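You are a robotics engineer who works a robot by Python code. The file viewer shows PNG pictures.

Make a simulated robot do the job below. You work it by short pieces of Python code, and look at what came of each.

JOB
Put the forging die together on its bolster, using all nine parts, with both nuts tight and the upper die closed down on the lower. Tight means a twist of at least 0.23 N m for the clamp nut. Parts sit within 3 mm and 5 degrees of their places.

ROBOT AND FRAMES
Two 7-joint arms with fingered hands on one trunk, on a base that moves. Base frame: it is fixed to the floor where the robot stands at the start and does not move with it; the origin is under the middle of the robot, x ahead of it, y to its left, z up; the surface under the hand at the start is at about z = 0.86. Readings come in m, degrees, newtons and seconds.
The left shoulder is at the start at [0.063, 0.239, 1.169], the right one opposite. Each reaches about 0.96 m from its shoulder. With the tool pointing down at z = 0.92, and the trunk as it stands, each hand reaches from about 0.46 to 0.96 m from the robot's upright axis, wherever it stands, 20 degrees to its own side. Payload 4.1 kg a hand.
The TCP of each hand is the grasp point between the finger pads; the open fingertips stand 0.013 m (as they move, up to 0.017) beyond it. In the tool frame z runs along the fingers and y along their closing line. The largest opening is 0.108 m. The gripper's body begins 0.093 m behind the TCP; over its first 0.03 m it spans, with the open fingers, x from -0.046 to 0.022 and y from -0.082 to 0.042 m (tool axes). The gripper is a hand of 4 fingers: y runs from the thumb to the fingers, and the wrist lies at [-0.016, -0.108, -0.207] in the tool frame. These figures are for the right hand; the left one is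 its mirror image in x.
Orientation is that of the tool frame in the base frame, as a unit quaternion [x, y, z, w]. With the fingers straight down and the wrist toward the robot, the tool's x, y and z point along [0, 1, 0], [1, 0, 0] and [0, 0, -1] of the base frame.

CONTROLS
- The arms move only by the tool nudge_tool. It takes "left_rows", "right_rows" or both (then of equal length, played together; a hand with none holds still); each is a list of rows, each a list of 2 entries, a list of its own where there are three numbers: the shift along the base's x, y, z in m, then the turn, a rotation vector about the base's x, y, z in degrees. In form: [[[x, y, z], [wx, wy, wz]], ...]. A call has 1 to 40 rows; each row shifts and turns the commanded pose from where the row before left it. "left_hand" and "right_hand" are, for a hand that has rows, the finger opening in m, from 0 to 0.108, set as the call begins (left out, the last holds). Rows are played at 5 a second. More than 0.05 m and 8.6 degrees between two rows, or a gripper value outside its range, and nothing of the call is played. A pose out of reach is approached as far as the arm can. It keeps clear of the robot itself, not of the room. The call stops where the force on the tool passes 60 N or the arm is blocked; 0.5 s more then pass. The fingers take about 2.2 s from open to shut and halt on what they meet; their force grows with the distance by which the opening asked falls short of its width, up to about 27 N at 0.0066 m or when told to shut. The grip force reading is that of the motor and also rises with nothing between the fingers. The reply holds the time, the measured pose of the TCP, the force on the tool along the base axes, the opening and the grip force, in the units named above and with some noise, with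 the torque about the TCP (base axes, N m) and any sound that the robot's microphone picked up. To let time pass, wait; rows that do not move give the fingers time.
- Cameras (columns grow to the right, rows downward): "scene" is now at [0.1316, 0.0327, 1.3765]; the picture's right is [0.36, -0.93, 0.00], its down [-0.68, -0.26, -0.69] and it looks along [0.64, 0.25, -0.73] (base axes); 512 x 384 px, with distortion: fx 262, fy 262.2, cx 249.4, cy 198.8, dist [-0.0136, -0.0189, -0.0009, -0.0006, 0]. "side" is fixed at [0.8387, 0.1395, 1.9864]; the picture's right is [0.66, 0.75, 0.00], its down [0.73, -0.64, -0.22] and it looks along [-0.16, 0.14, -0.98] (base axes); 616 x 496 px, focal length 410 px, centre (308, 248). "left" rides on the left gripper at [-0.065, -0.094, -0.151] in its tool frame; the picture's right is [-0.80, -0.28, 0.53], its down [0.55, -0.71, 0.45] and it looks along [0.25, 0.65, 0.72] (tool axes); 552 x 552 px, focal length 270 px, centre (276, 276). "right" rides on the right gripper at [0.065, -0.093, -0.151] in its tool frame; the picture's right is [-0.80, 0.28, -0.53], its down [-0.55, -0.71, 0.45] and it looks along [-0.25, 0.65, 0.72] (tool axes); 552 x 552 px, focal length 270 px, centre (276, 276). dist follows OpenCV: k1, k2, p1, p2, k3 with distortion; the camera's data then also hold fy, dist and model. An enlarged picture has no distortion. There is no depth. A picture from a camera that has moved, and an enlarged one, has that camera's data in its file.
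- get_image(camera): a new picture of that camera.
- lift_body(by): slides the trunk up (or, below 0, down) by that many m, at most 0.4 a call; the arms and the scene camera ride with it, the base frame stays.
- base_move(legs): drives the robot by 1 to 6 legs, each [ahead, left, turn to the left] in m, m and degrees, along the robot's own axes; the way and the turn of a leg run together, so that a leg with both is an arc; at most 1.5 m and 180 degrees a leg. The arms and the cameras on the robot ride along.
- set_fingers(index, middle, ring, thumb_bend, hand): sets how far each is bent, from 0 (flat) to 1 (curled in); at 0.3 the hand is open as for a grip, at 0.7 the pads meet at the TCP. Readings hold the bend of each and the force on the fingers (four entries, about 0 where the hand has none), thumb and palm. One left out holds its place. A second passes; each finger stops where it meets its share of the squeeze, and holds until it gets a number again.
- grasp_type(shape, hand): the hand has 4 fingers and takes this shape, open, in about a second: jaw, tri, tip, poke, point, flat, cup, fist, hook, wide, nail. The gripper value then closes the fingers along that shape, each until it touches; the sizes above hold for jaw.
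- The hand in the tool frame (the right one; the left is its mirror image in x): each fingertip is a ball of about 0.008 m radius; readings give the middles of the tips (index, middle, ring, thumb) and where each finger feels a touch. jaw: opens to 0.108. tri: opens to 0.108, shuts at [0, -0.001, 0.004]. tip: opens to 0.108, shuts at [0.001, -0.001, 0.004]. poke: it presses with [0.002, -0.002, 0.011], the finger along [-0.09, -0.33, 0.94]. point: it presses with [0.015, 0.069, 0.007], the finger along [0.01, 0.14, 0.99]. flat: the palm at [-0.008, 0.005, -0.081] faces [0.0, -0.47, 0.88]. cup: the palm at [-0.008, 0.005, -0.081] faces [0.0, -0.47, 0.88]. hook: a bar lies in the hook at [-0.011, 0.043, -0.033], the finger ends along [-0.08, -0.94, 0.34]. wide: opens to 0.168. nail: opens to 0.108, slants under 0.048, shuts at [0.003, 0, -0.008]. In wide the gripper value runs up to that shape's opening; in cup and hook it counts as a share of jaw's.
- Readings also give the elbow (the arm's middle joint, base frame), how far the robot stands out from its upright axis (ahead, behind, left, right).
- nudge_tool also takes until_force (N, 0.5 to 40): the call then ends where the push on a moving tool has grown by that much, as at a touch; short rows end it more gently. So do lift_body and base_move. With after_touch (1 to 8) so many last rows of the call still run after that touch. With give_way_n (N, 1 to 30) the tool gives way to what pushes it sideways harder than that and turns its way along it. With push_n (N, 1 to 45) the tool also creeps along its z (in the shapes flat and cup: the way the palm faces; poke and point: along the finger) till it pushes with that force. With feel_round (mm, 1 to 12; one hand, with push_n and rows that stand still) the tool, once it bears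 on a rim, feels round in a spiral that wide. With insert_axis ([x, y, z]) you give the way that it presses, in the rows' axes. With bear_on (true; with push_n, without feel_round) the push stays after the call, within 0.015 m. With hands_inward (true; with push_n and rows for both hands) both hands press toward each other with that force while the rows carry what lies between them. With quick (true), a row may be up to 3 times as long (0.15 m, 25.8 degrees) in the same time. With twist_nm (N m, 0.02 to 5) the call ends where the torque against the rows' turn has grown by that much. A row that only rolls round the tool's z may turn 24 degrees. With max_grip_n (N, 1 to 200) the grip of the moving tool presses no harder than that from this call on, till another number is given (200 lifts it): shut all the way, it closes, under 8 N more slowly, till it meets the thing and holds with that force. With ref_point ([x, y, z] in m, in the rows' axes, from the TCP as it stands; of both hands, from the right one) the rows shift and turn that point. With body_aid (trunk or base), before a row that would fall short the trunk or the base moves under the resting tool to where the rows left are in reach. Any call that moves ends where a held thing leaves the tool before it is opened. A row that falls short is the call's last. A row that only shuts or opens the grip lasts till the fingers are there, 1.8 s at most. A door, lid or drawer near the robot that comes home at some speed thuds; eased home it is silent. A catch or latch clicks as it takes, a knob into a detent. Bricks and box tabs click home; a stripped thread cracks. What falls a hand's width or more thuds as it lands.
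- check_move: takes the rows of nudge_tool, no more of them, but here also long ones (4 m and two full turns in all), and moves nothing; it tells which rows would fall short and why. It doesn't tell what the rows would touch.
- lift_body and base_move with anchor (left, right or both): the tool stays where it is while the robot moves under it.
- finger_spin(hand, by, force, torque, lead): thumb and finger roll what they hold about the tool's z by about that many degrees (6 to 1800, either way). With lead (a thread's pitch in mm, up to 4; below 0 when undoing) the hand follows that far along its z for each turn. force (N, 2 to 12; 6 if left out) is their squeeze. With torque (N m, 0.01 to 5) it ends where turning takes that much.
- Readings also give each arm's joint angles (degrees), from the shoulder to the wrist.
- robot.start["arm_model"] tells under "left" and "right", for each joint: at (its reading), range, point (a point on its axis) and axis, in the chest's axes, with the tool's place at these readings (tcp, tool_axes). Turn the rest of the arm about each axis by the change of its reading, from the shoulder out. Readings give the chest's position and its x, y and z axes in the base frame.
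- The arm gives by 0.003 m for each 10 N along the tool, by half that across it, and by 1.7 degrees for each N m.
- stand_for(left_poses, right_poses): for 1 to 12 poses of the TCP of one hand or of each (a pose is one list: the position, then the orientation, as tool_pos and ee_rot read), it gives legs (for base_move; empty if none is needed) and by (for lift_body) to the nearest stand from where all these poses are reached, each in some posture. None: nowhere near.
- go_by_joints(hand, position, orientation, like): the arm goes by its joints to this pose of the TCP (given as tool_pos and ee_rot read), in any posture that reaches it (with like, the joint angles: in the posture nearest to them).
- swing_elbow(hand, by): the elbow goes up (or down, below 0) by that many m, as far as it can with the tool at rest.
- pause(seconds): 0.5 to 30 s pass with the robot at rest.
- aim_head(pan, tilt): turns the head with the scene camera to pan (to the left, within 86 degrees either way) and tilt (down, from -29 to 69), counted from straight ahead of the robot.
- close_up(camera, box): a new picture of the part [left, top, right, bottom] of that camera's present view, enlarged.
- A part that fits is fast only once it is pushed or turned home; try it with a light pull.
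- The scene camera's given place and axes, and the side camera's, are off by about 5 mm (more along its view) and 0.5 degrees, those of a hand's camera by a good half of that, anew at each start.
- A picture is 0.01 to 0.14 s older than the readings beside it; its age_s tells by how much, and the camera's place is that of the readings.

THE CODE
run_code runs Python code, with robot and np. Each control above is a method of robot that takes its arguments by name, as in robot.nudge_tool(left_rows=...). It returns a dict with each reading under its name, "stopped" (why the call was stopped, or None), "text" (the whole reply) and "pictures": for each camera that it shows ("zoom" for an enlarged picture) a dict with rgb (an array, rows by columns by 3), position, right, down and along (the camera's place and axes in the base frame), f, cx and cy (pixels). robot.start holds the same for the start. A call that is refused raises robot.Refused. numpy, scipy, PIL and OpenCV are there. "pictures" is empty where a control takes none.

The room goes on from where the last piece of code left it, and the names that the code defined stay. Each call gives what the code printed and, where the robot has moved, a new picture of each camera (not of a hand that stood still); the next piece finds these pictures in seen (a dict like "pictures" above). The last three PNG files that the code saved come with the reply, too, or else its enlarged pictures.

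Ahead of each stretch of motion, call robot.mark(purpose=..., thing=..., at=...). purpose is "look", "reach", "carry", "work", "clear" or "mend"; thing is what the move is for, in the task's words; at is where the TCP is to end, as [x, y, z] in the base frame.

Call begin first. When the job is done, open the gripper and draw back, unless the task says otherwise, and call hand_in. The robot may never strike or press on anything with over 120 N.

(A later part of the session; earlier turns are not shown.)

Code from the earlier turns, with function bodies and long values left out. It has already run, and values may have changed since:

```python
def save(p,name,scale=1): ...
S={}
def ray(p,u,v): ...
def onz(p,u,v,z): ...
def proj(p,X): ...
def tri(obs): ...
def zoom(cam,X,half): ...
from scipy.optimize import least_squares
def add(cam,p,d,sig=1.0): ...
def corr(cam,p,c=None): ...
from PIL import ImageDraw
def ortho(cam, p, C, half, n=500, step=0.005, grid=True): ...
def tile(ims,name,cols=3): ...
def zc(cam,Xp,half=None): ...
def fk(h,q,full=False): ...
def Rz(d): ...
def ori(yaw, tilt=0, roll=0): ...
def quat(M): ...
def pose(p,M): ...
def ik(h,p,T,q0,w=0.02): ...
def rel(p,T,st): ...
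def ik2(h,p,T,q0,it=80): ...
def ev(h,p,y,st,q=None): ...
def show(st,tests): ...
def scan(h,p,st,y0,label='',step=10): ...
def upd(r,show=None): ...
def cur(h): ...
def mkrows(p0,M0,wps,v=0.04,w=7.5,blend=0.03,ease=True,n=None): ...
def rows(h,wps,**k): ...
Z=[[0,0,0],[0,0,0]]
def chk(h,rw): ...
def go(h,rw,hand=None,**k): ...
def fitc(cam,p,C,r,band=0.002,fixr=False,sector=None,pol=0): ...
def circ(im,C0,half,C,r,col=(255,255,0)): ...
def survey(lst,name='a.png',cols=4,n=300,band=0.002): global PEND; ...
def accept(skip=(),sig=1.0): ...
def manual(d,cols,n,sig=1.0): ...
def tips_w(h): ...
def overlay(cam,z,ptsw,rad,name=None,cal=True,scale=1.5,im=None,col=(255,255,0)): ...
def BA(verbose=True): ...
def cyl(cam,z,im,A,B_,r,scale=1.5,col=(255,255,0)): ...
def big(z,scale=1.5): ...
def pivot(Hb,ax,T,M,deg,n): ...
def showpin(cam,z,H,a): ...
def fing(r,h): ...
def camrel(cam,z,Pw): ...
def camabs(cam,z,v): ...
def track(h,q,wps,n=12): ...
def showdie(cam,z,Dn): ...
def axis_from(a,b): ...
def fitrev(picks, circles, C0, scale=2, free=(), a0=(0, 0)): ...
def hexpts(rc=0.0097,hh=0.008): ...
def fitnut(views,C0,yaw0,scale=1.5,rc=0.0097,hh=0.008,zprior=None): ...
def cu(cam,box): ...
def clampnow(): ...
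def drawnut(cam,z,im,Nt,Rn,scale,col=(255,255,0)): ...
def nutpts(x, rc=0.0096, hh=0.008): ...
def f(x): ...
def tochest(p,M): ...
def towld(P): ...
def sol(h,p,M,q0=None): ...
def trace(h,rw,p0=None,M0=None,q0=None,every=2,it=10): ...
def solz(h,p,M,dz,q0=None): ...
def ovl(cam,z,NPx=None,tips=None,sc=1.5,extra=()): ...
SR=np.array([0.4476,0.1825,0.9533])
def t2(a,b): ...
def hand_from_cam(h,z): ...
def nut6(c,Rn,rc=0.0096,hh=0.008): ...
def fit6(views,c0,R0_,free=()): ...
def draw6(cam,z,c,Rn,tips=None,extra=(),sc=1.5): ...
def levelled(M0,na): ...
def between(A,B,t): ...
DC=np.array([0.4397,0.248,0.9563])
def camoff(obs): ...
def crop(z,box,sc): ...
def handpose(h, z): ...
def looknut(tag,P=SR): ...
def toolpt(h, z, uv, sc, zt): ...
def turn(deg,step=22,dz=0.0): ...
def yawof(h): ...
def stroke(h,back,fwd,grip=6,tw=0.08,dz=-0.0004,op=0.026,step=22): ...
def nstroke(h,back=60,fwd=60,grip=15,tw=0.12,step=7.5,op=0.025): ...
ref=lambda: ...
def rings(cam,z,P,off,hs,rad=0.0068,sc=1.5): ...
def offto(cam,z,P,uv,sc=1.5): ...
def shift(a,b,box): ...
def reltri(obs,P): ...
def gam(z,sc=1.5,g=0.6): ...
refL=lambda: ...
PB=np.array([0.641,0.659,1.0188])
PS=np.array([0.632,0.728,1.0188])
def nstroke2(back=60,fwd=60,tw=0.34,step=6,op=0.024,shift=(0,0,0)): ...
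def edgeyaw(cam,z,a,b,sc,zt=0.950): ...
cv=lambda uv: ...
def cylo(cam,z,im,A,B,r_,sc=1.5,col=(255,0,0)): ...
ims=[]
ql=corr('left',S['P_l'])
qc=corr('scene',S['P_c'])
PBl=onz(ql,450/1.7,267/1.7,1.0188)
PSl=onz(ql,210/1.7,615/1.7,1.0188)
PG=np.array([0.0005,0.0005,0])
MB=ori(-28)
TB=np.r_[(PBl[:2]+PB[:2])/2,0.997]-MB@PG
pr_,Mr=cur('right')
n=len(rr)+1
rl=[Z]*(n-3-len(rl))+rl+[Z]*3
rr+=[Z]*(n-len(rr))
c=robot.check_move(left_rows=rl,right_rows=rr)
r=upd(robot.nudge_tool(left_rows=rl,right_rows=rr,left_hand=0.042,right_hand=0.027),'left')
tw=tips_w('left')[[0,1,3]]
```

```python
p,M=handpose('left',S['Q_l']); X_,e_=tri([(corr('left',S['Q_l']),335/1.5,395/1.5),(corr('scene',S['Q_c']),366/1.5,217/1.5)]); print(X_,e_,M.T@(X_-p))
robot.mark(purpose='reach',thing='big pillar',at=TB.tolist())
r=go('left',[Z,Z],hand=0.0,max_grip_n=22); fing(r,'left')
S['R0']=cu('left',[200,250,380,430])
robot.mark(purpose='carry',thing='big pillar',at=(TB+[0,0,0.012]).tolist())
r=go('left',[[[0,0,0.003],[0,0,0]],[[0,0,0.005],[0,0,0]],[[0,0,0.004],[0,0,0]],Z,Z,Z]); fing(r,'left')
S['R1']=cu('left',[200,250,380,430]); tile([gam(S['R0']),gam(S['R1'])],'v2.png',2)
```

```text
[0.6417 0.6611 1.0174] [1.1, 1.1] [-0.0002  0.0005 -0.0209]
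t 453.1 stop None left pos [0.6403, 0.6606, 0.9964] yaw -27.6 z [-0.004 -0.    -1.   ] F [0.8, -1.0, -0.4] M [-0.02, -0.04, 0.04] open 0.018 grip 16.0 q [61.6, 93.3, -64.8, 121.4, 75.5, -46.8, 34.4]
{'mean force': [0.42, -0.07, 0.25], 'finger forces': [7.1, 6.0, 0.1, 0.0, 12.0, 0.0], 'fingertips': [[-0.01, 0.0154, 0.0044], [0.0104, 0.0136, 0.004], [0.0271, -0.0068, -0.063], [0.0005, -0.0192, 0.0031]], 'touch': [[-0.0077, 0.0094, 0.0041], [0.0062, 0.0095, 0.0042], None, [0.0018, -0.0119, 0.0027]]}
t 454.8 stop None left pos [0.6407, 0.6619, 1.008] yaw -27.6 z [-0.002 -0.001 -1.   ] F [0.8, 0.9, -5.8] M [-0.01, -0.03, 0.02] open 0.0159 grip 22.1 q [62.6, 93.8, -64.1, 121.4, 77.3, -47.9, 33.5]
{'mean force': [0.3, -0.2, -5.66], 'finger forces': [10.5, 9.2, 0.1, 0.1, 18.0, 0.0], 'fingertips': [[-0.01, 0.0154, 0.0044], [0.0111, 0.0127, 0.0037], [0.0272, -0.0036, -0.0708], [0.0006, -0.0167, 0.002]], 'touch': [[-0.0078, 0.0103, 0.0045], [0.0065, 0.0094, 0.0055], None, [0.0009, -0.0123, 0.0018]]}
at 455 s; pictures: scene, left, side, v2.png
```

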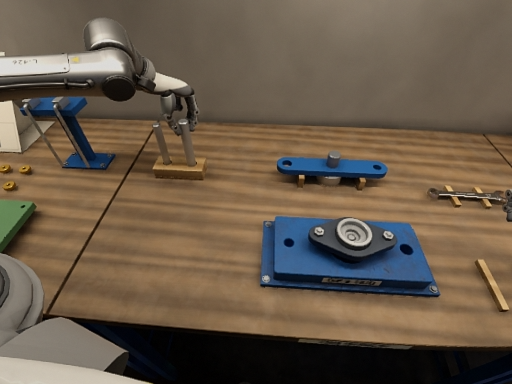

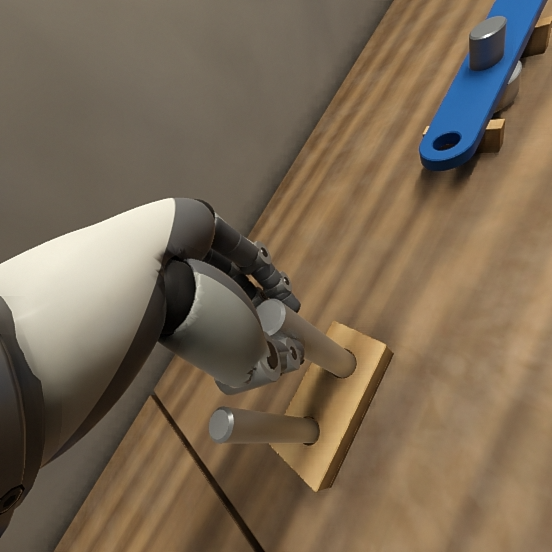

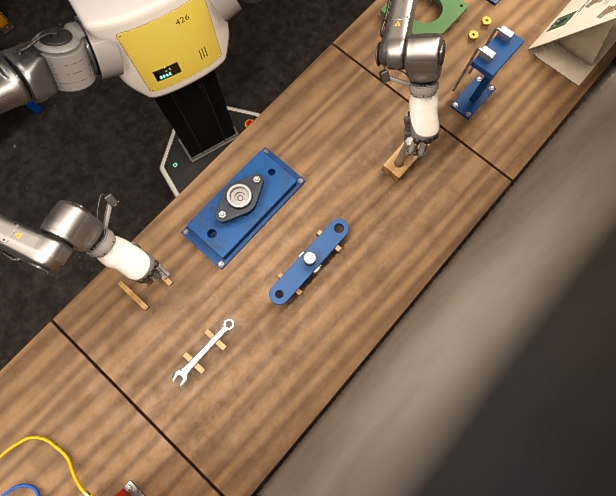

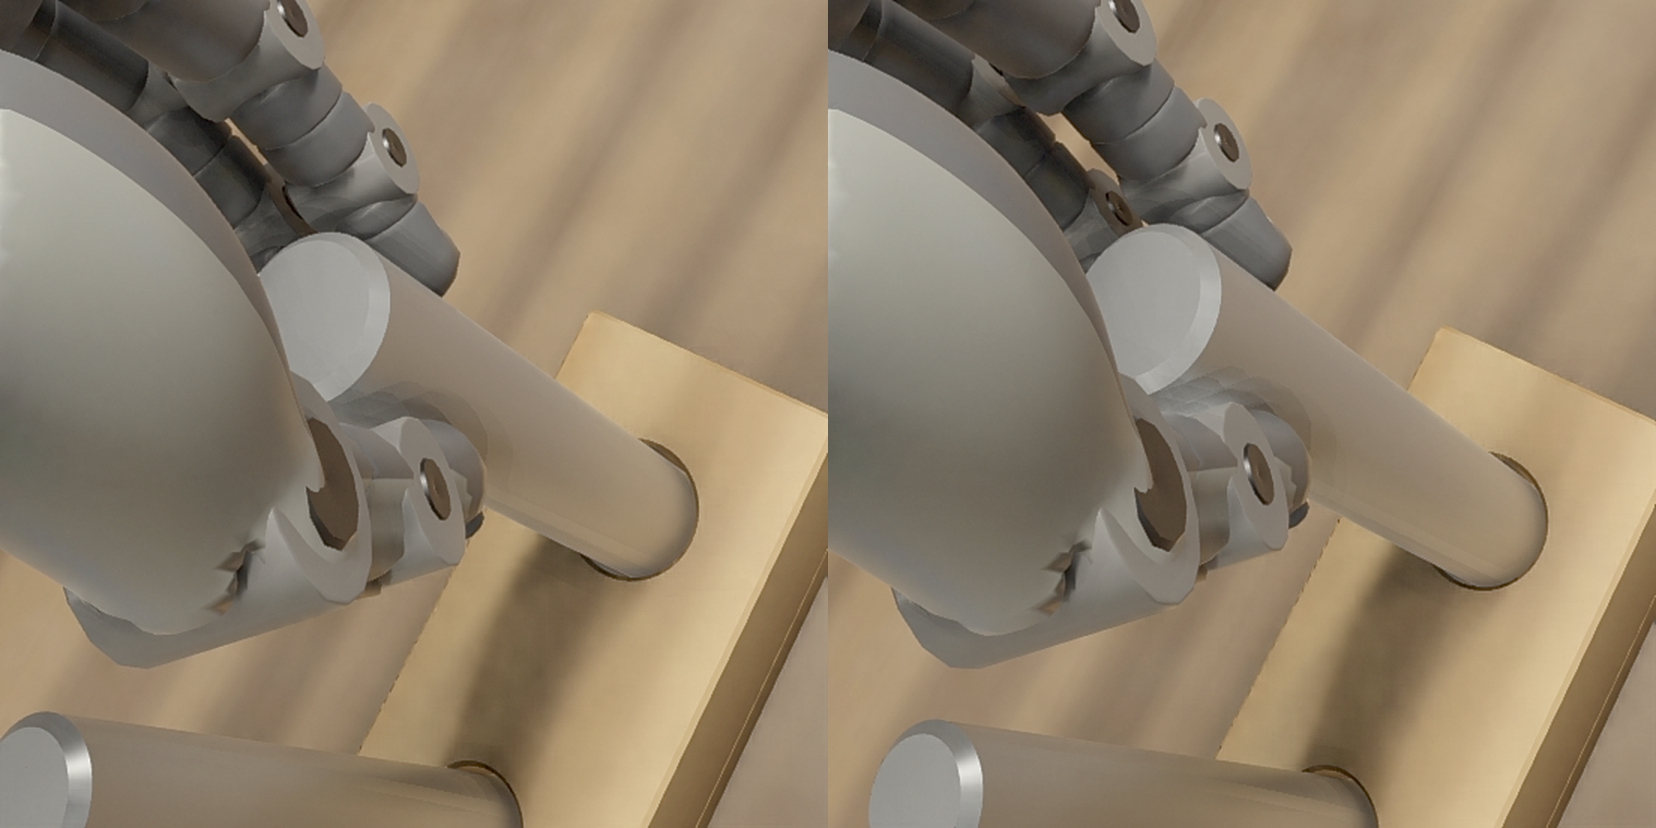

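```python
HR=np.array([0.4543,0.129,0.9042]); HL=np.array([0.4252,0.3671,0.9042])
p_,M_=cur('left'); Mh=Rz(-22)@M_; pb=np.array([0.0003,0.001,0.129])
T=HR+[0,0.0005,0.008]-Mh@pb
rw=rows('left',[(p_+[0,0,0.04],M_),((0.59,0.55,1.065),Rz(-8)@M_),((0.565,0.22,1.065),Rz(-18)@M_),(T+[0.01,0.005,0.012],Mh),(T,Mh)],blend=0.025,v=0.035)+[Z,Z]
c=chk('left',rw); assert 'every row' in c['text']
robot.mark(purpose='carry',thing='big pillar',at=T.tolist())
r=go('left',rw); fing(r,'left')
S['S_l']=zc('left',HR+[0,0,0.05],80); S['S_r']=zc('right',HR+[0,0,0.05],90); S['S_c']=zc('scene',HR+[0,0,0.05],50); S['S_s']=zc('side',HR+[0,0,0.05],40)
tile([gam(S[k]) for k in('S_l','S_r','S_c','S_s')],'v2.png',2)
```

```text
23 rows: every row is in reach
left fingertips at the last pose, as now bent (base frame): [[0.455, 0.112, 1.038], [0.47, 0.127, 1.038], [0.471, 0.15, 1.113], [0.442, 0.142, 1.04]]
t 460.6 stop None left pos [0.4542, 0.1293, 1.0412] yaw -49.9 z [-0.003  0.001 -1.   ] F [0.2, 0.1, -5.9] M [0.0, -0.03, 0.0] open 0.0162 grip 21.5 q [90.6, 26.7, -72.0, 119.7, 57.8, -78.0, 74.7]
{'mean force': [-0.2, -0.04, -5.49], 'finger forces': [12.8, 12.9, 0.0, 0.0, 18.4, 0.0], 'fingertips': [[-0.0094, 0.0162, 0.0038], [0.0093, 0.0131, 0.0037], [0.0272, -0.0036, -0.0708], [0.0006, -0.0167, 0.002]], 'touch': [[-0.0068, 0.011, 0.0036], [0.0051, 0.0101, 0.0066], None, [0.0004, -0.0115, 0.0032]]}
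at 461 s; pictures: scene, left, side, v2.png
```

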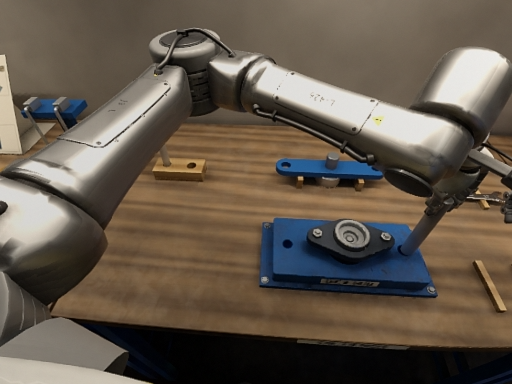

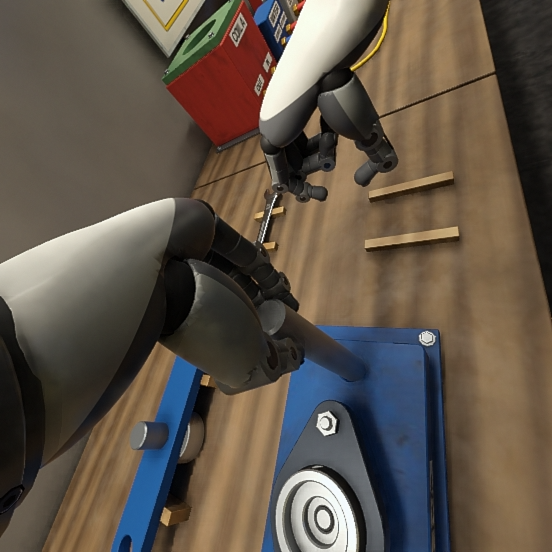

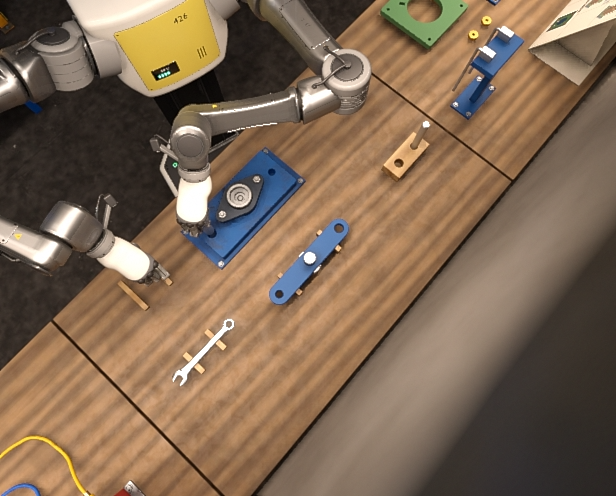

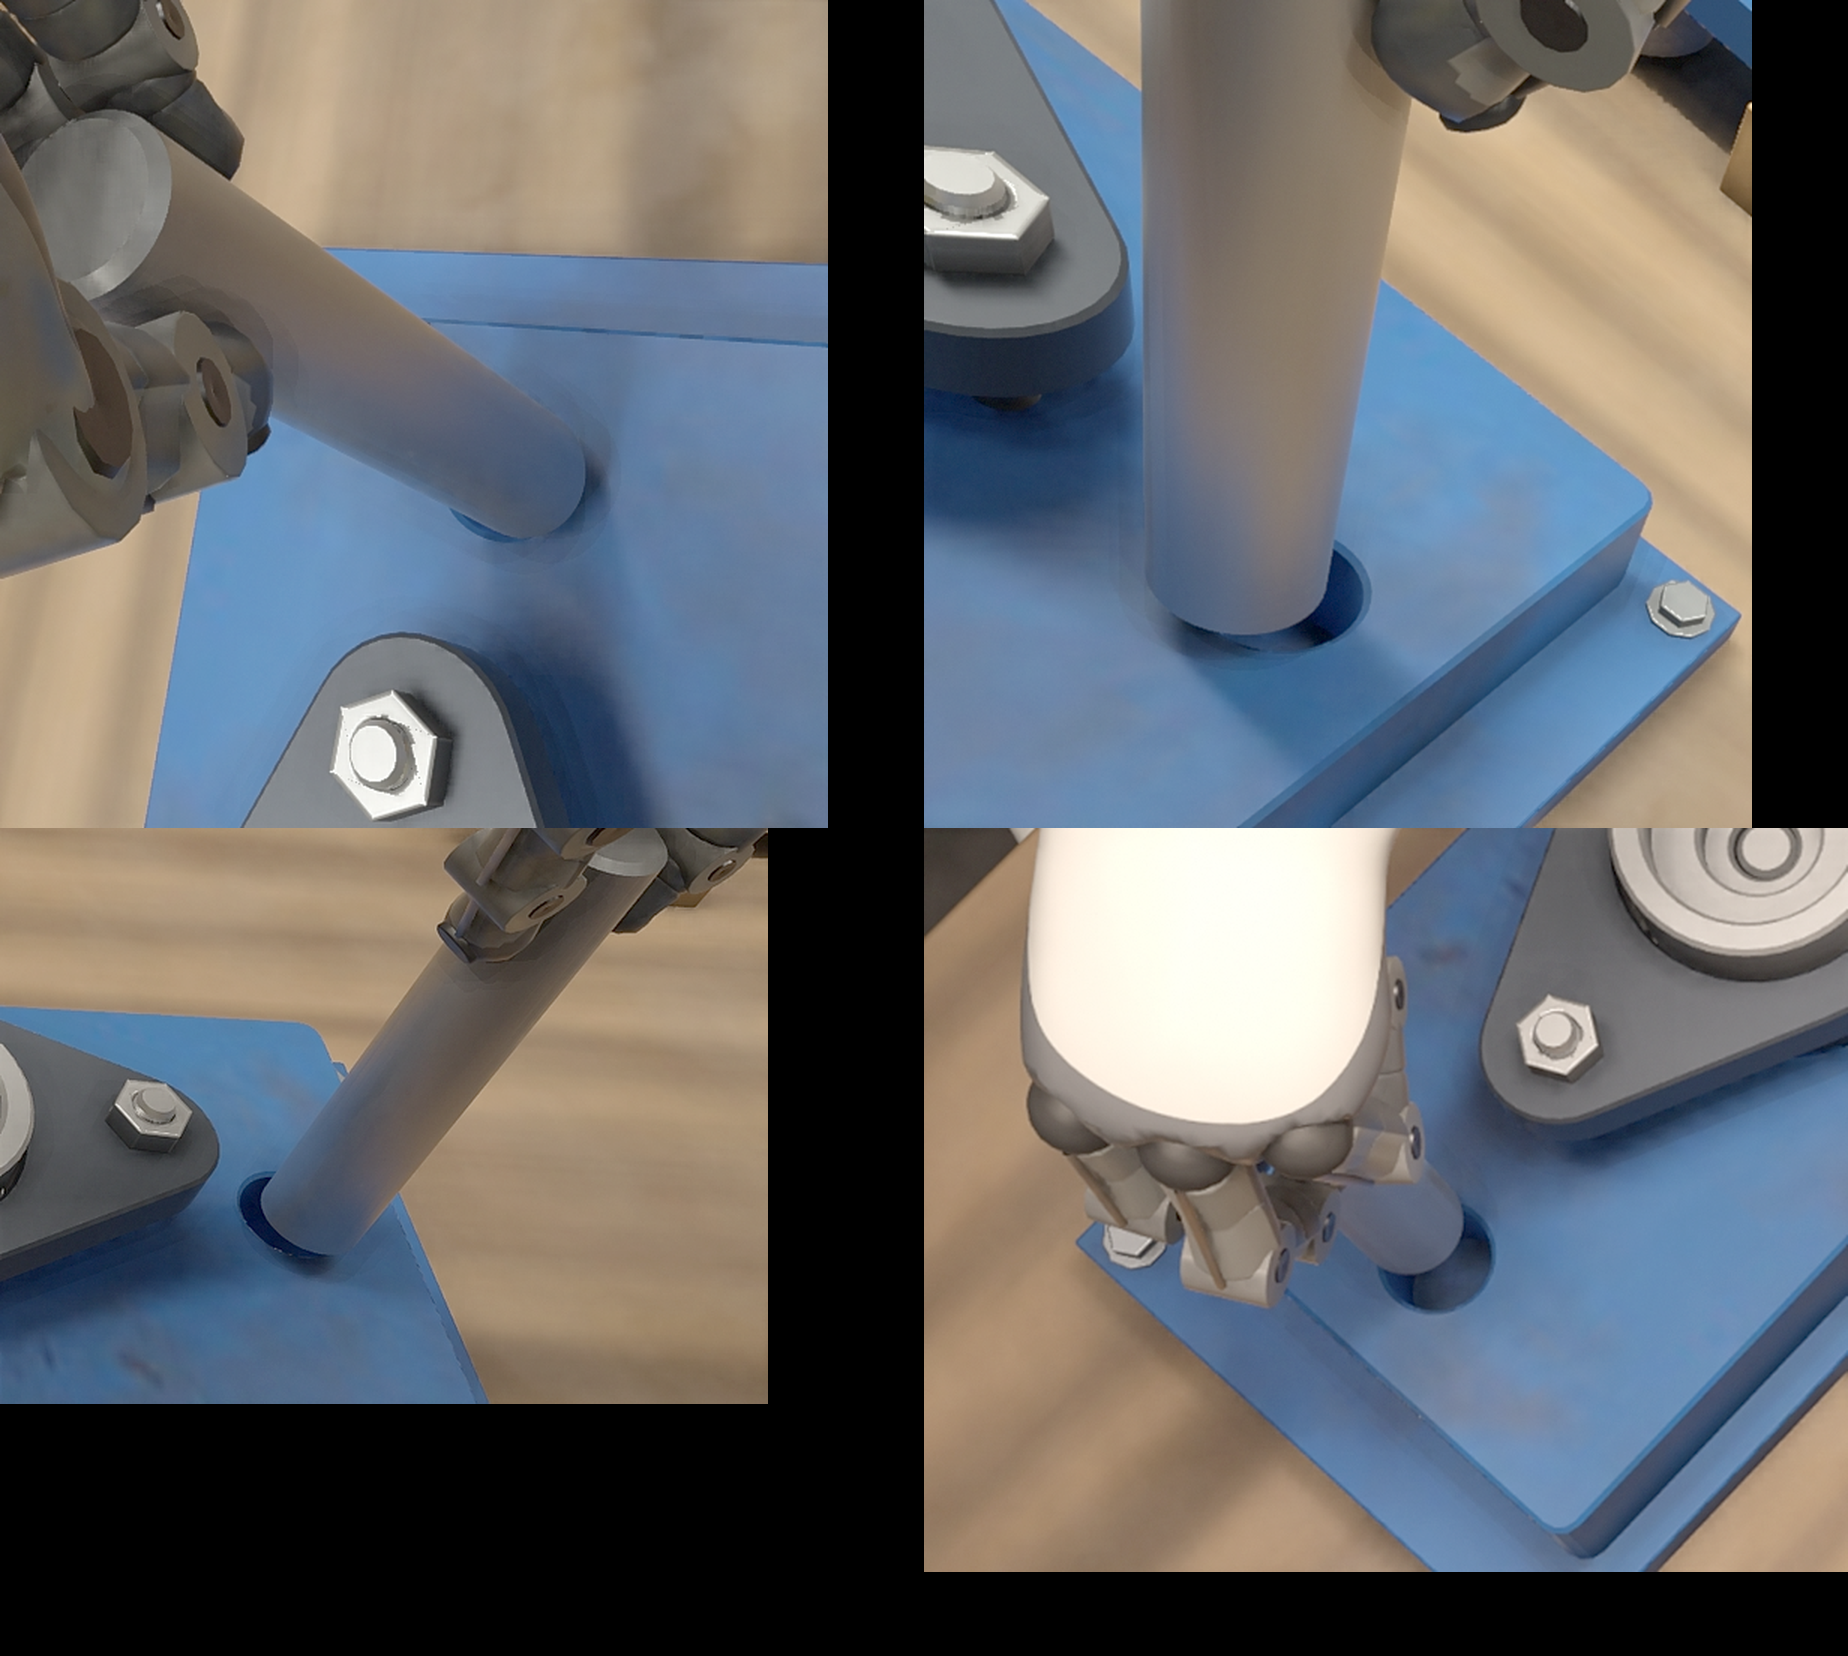

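```python
def raydist_line(o,d,A,ax):
    n_=np.cross(d,ax); return abs((o-A)@n_)/np.linalg.norm(n_)
def fitpil(views,H,rad,rrim,B0,show=True):
    offs=[]
    for cam,z,pk in views:
        q=corr(cam,z)
        if 'ref' in pk: offs.append(offto(cam,z,pk['ref'][0],pk['ref'][1])); continue
        W=np.array([onz(q,u/1.5,v/1.5,H[2]) for u,v in pk['rim']])
        s=least_squares(lambda c:np.linalg.norm(W[:,:2]-c,axis=1)-rrim,H[:2],x_scale=1e-3); offs.append(np.r_[s.x-H[:2],0]); print(cam,'rim off',np.round(offs[-1][:2]*1000,1),'rms %.2f'%(1000*np.sqrt(np.mean(s.fun**2))))
    def f(x):
        B=x[:3]; ax=np.r_[x[3],x[4],1.]; ax/=np.linalg.norm(ax); r=[]
        for (cam,z,pk),off in zip(views,offs):
            q=corr(cam,z)
            for u,v in pk.get('edge',[]):
                o,d=ray(q,u/1.5,v/1.5); r.append((raydist_line(o-off,d,B,ax)-rad)*1000)
            for u,v in pk.get('arc',[]):
                o,d=ray(q,u/1.5,v/1.5); o=o-off; w=o+d*((B-o)@ax)/(d@ax); r.append((np.linalg.norm(w-B)-rad)*1000*abs(d@ax))
        return r
    s=least_squares(f,np.r_[B0,0,0],x_scale=[1e-3]*3+[.01]*2); ax=np.r_[s.x[3:],1.]; ax/=np.linalg.norm(ax)
    print('foot ring - hole (mm)',np.round((s.x[:3]-H)*1000,2),'tilt deg',np.round(np.degrees(s.x[3:]),2),'rms %.2f'%np.sqrt(np.mean(s.fun**2)))
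    return s.x[:3],ax
V=[('right',S['S_r'],{'edge':[(217,10),(219,300),(222,560),(486,110),(446,340),(406,570)],'arc':[(236,606),(276,628),(326,634),(376,623),(398,600)],'rim':[(421,545),(448,595),(426,638),(376,654),(326,651)]}),
('scene',S['S_c'],{'edge':[(440,122),(350,242),(268,354),(615,97),(480,257),(355,412)],'arc':[(262,377),(280,410),(315,425),(340,423)],'rim':[(265,343),(238,372),(255,415),(295,436),(243,352)]}),
('side',S['S_s'],{'edge':[(511,344),(426,407)],'arc':[(539,397),(526,430),(496,445),(466,442)],'rim':[(561,394),(572,429),(556,469),(516,486),(474,474)]}),
('left',S['S_l'],{'edge':[(180,143),(350,265),(540,401),(290,420),(400,478),(500,531)],'arc':[(572,432),(585,470),(572,515),(535,538)],'ref':(SR,(373,753))})]
Bp,axp=fitpil(V,HR,0.0125,0.0139,HR+[0,0,0.01]); fitpil(V[:3],HR,0.0125,0.0139,HR+[0,0,0.01])
```

```text
right rim off [-0.8 -0.2] rms 0.23
scene rim off [-1.2  1.7] rms 1.00
side rim off [0.6 0.1] rms 0.16
foot ring - hole (mm) [-7.26  0.54 11.35] tilt deg [ 2.42 -0.92] rms 0.47
right rim off [-0.8 -0.2] rms 0.23
scene rim off [-1.2  1.7] rms 1.00
side rim off [0.6 0.1] rms 0.16
foot ring - hole (mm) [-7.04  0.7  11.39] tilt deg [ 2.35 -0.84] rms 0.43
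at 461 s; pictures: none, as the robot has not moved
```

```python
def plumb_rows(h,B,ax,target,n=3):
    p_,M_=cur(h); k=np.cross(ax,[0,0,1.]); w=np.degrees(k/np.linalg.norm(k)*np.arcsin(np.linalg.norm(k)))
    d=np.array(target)-B; return [[(d/n).tolist(),(w/n).tolist()]]*n,(B-p_).tolist()
rw,rf=plumb_rows('left',Bp,axp,HR+[0,0,0.0055])
robot.mark(purpose='carry',thing='big pillar',at=(HR+[0,0,0.133]).tolist())
r=go('left',rw+[Z,Z],ref_point=rf); fing(r,'left')
S['T_r']=zc('right',HR+[0,0,0.03],70); S['T_c']=zc('scene',HR+[0,0,0.03],34); S['T_s']=zc('side',HR+[0,0,0.0],20)
tile([gam(S[k]) for k in('T_r','T_c','T_s')],'v2.png',2)
```

```text
t 462.1 stop None left pos [0.4562, 0.1298, 1.035] yaw -49.8 z [ 0.043 -0.014 -0.999] F [0.2, -0.1, -6.1] M [0.0, 0.04, 0.0] open 0.0162 grip 22.3 q [89.8, 26.8, -73.4, 121.2, 53.5, -78.4, 76.0]
{'mean force': [-0.08, 0.18, -5.98], 'finger forces': [12.7, 13.2, 0.0, 0.0, 18.9, 0.0], 'fingertips': [[-0.0094, 0.0162, 0.0038], [0.0093, 0.0131, 0.0037], [0.0272, -0.0036, -0.0708], [0.0006, -0.0167, 0.002]], 'touch': [[-0.0077, 0.0108, 0.0037], [0.0055, 0.0095, 0.0068], None, [0.0001, -0.0115, 0.0028]]}
at 462 s; pictures: scene, left, side, v2.png
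```

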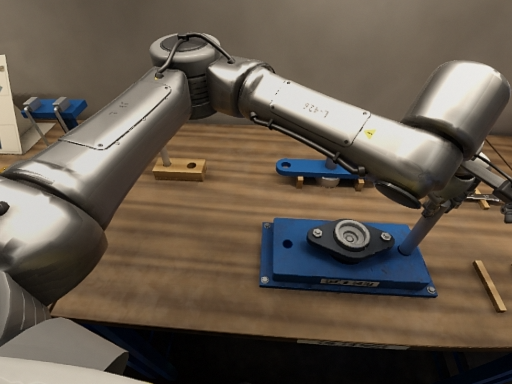

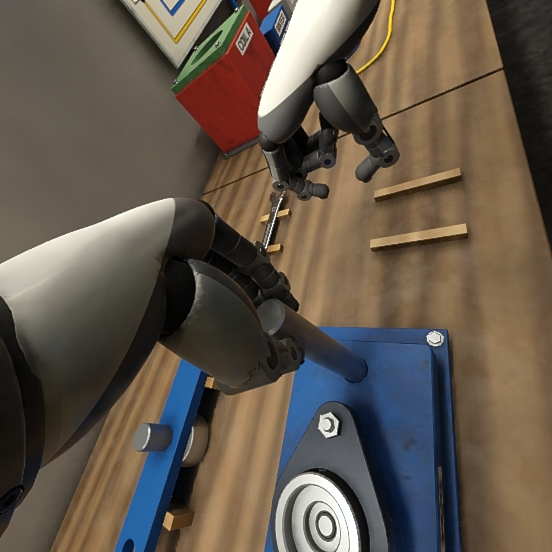

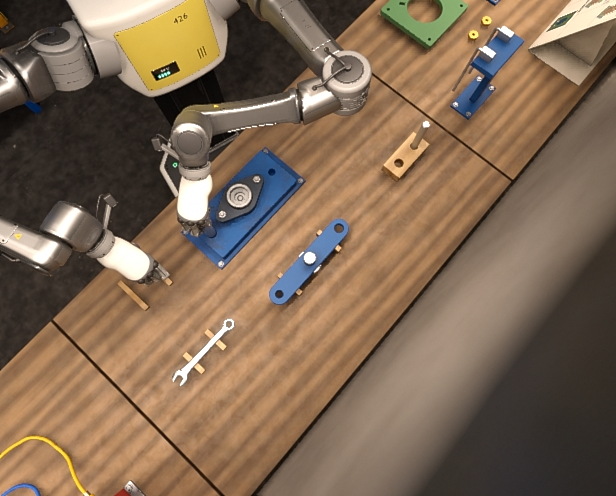

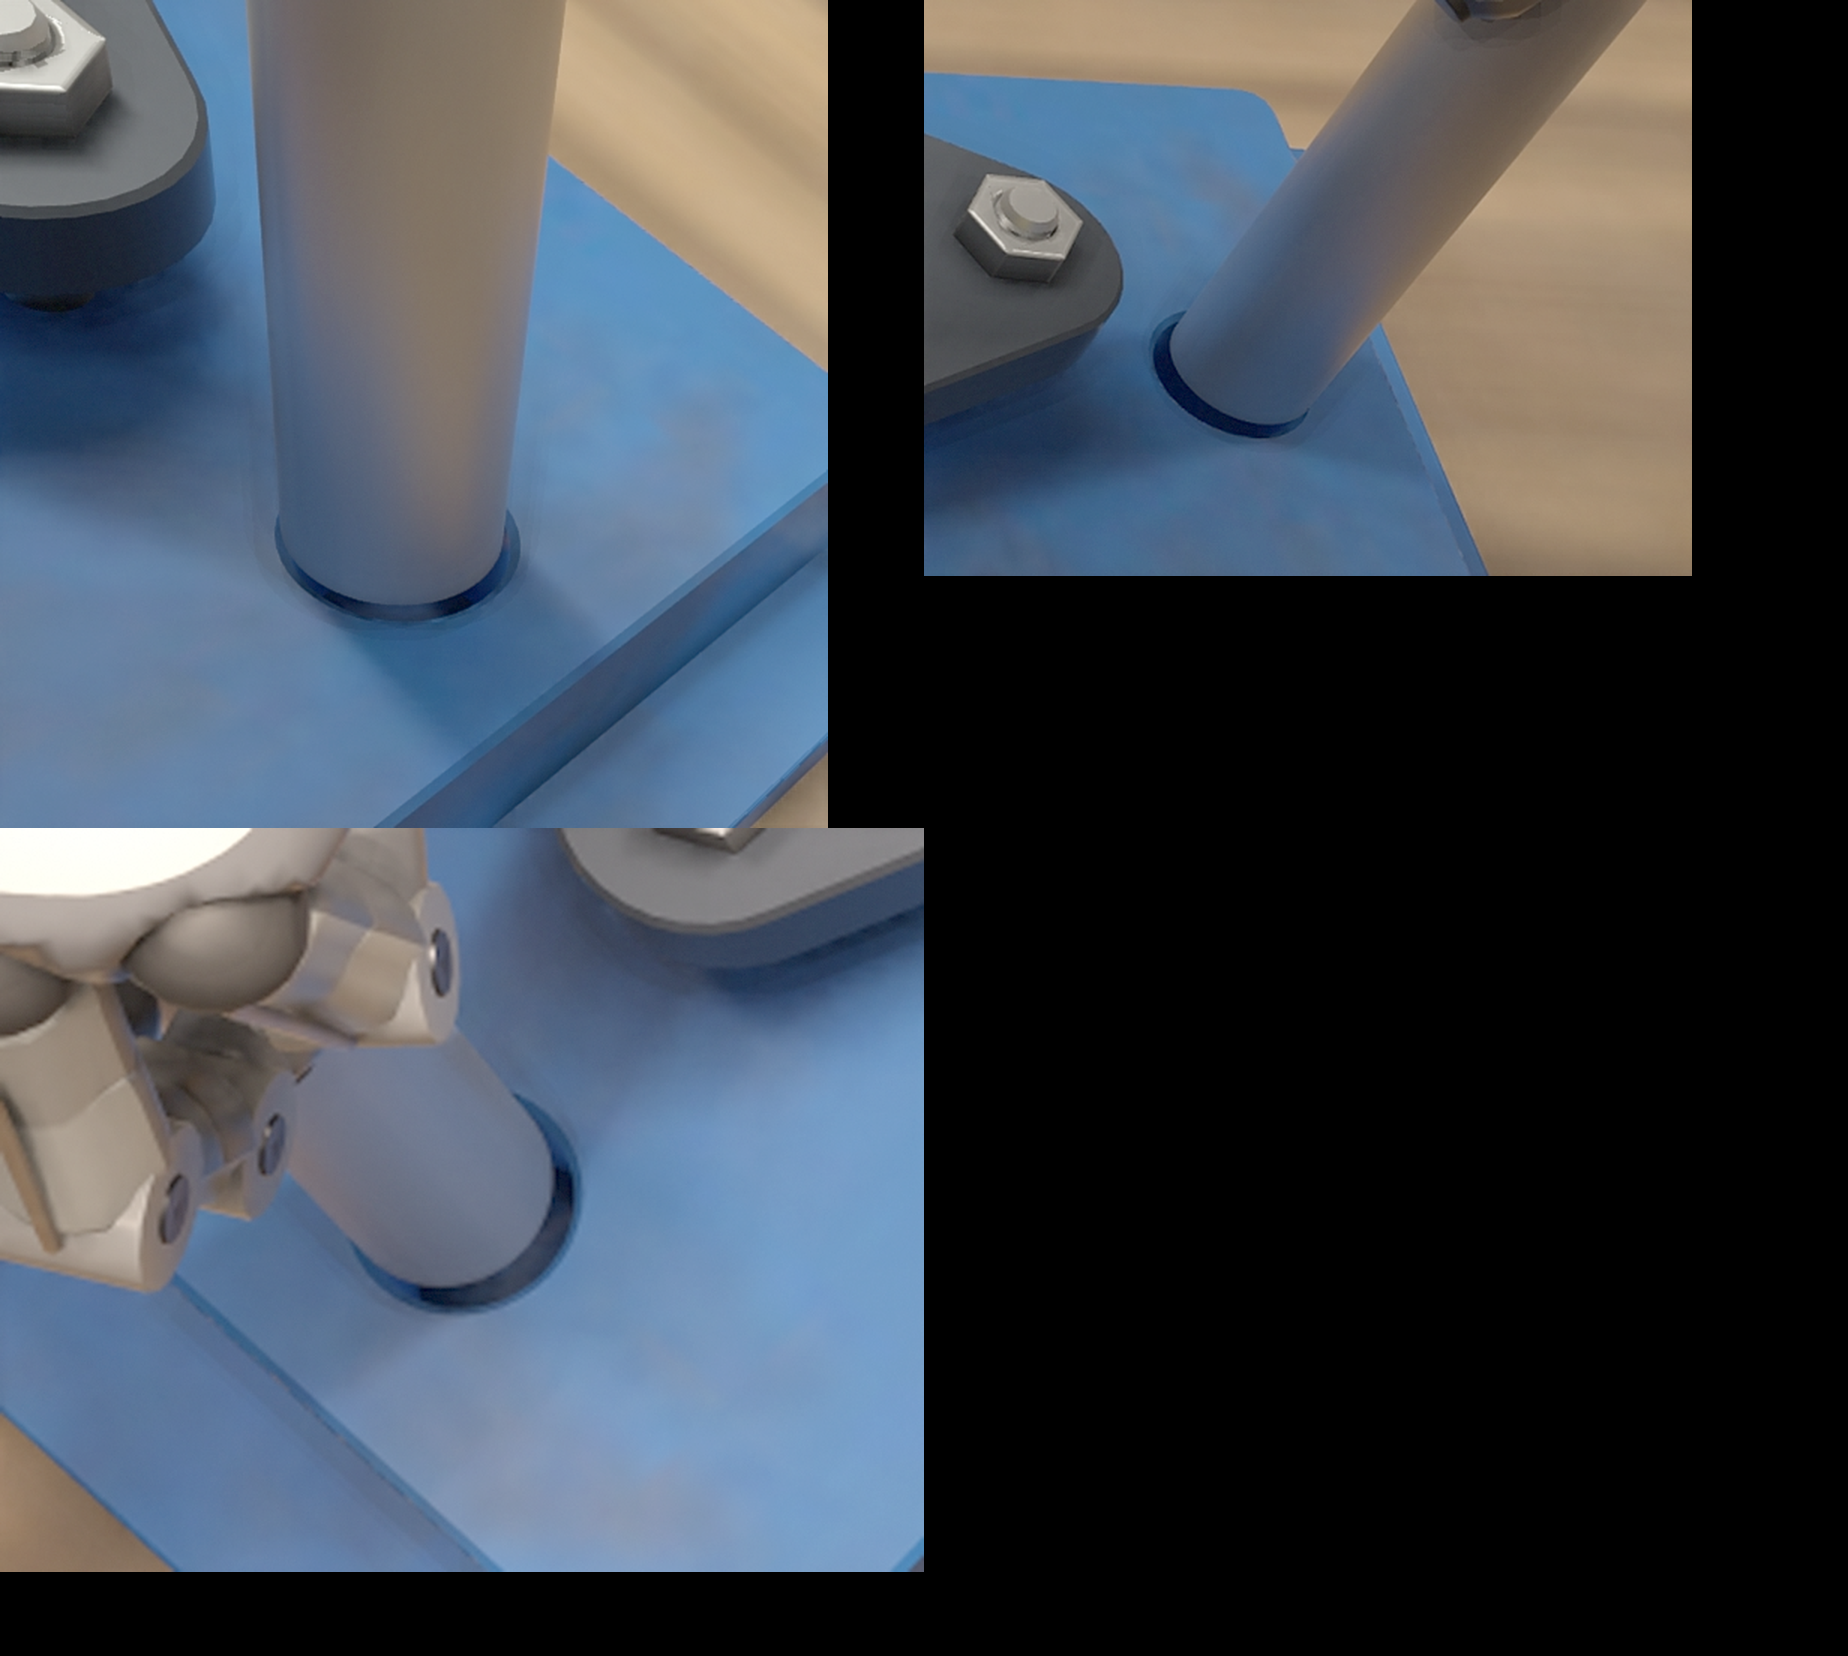

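```python
robot.mark(purpose='carry',thing='big pillar',at=[0.4565,0.1296,1.002])
rw=[[[0.0004,-0.0003,-0.002],[0,0,0]]]+[[[0,0,-0.004],[0,0,0]]]*7+[[[0,0,-0.002],[0,0,0]]]*4
r=go('left',rw,until_force=7); fing(r,'left')
S['U_r']=zc('right',HR+[0,0,0.05],100); S['U_c']=zc('scene',HR+[0,0,0.06],54); tile([gam(S[k]) for k in('U_r','U_c')],'v2.png',2)
```

```text
t 465.5 stop stopped in row 12 (left hand): the force on the tool changed by as much as was asked; the commanded pose now lies on the row's line, as far along as the tool got left pos [0.4565, 0.1301, 1.0014] yaw -49.9 z [ 0.045 -0.013 -0.999] F [-0.5, 0.3, -4.1] M [0.03, -0.05, -0.02] open 0.0163 grip 21.7 q [86.5, 25.7, -76.2, 120.9, 48.8, -77.5, 76.6]
{'finger forces': [12.1, 13.2, 0.1, 0.0, 18.5, 0.0], 'fingertips': [[-0.0091, 0.015, 0.0037], [0.0093, 0.0131, 0.0037], [0.0272, -0.0036, -0.0708], [-0.0003, -0.0177, 0.002]], 'touch': [[-0.0069, 0.0113, 0.0039], [0.0056, 0.0085, 0.0074], None, [-0.0002, -0.012, 0.0032]]}
at 465 s; pictures: scene, left, side, v2.png
```

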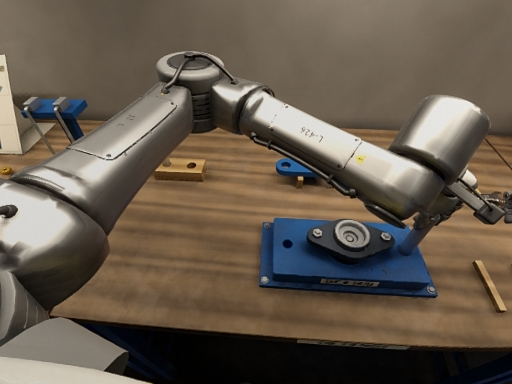

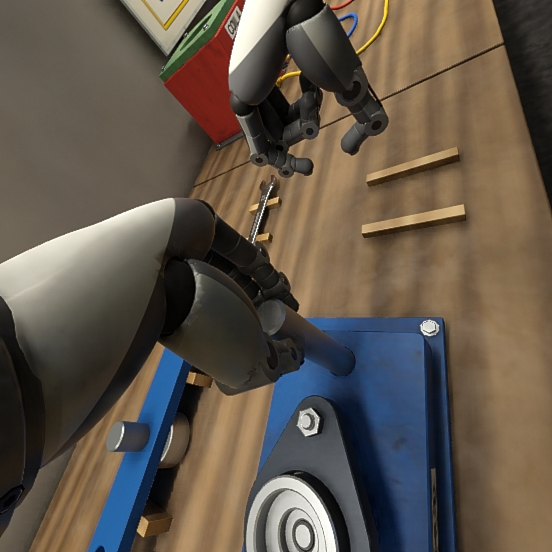

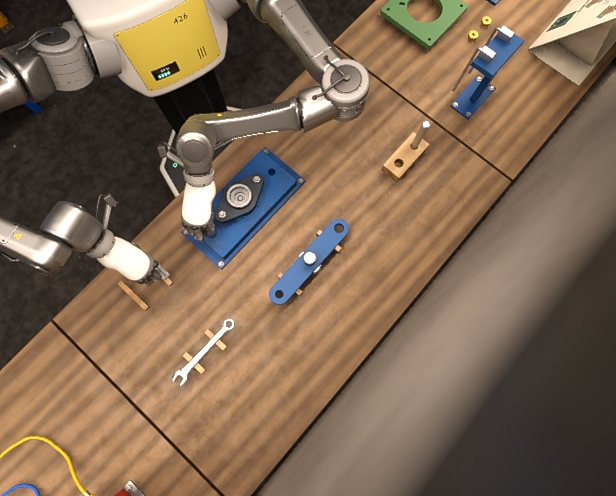

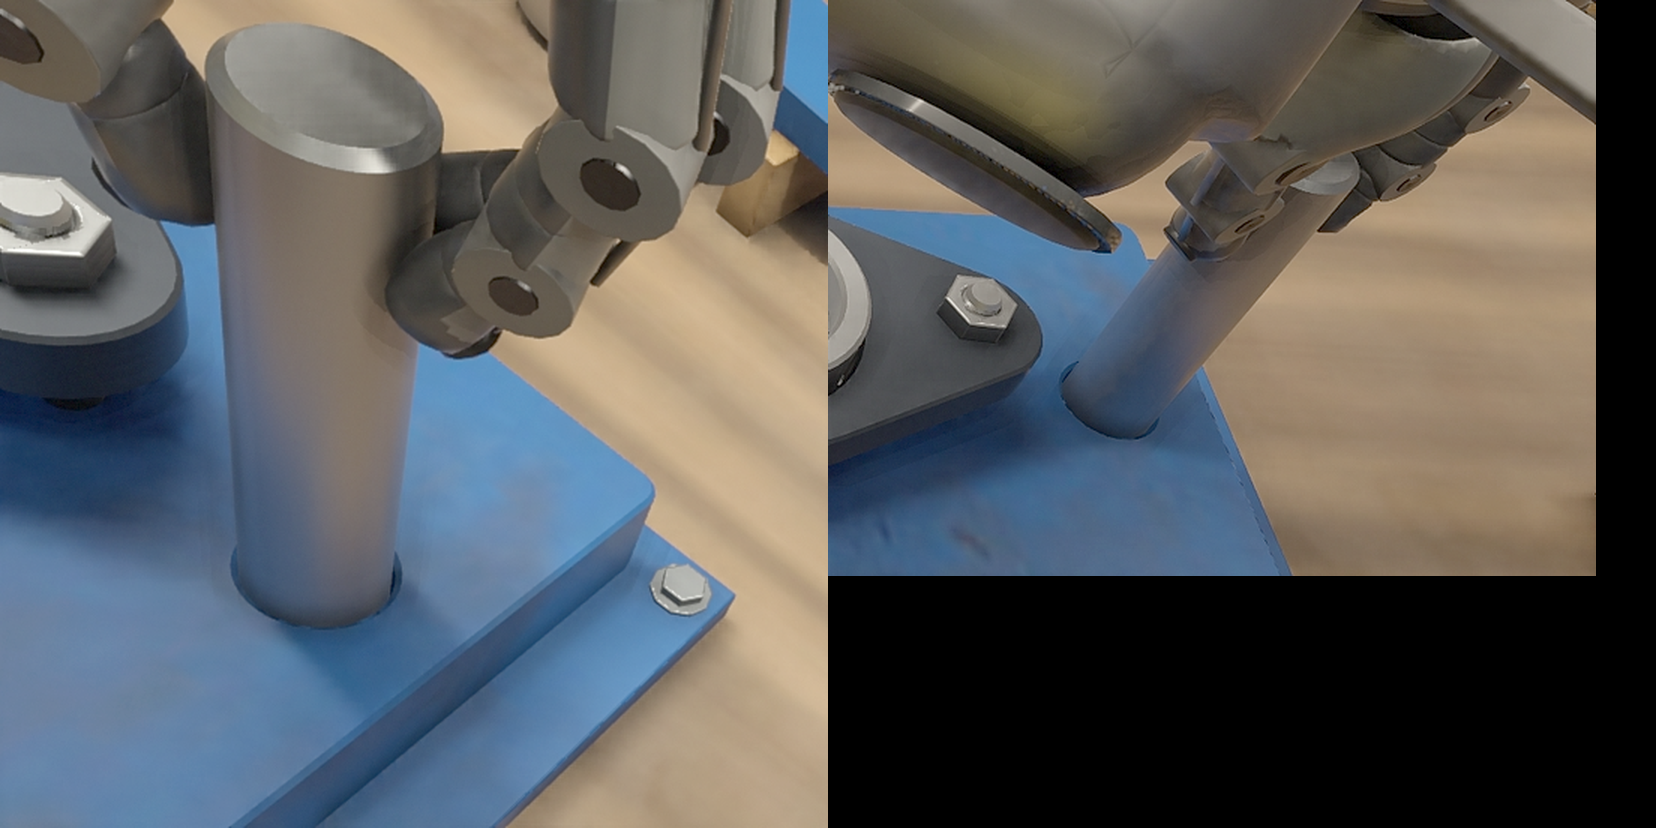

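```python
p_,M_=cur('left'); MS=ori(-70); TS=np.array([0.6327,0.7300,0.997])-MS@np.array([0.0003,0.001,0])
rw=[Z]+rows('left',[(p_+[0,0,0.055],M_),((0.555,0.36,1.06),ori(-60)),(TS+[-0.01,-0.03,0.06],MS),(TS+[0,0,0.04],MS),(TS,MS)],blend=0.02)+[Z,Z]
c=chk('left',rw); assert 'every row' in c['text']
robot.mark(purpose='reach',thing='small pillar',at=TS.tolist())
r=go('left',rw,hand=0.04); fing(r,'left')
S['V_l']=zc('left',PS-[0,0,0.015],70); S['V_c']=zc('scene',PS-[0,0,0.015],28); S['V_p']=zc('scene',HR+[0,0,0.06],50)
tw=tips_w('left')[[0,1,3]]
im=gam(S['V_p']); cylo('scene',S['V_p'],im,HR+[0,0,0.12],HR,0.0125)
tile([ovl('left',S['V_l'],tips=tw),ovl('scene',S['V_c'],tips=tw),im],'v2.png',2)
```

```text
23 rows: every row is in reach
left fingertips at the last pose, as now bent (base frame): [[0.628, 0.714, 0.993], [0.644, 0.722, 0.993], [0.656, 0.744, 1.068], [0.625, 0.748, 0.995]]
t 471.8 stop None left pos [0.63, 0.7313, 0.9974] yaw -70.1 z [-0.004 -0.001 -1.   ] F [-0.5, 0.8, 0.0] M [0.0, 0.01, 0.01] open 0.0412 grip 0.0 q [58.0, 92.1, -55.2, 98.3, 124.7, -61.0, -46.4]
{'mean force': [0.07, 0.17, -0.18], 'finger forces': [0.0, 0.1, 0.1, 0.0, 0.0, 0.0], 'fingertips': [[-0.0104, 0.0275, 0.0045], [0.0098, 0.0283, 0.0038], [0.0274, -0.008, -0.0598], [0.0026, -0.0279, 0.0027]]}
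at 472 s; pictures: scene, left, side, v2.png
```

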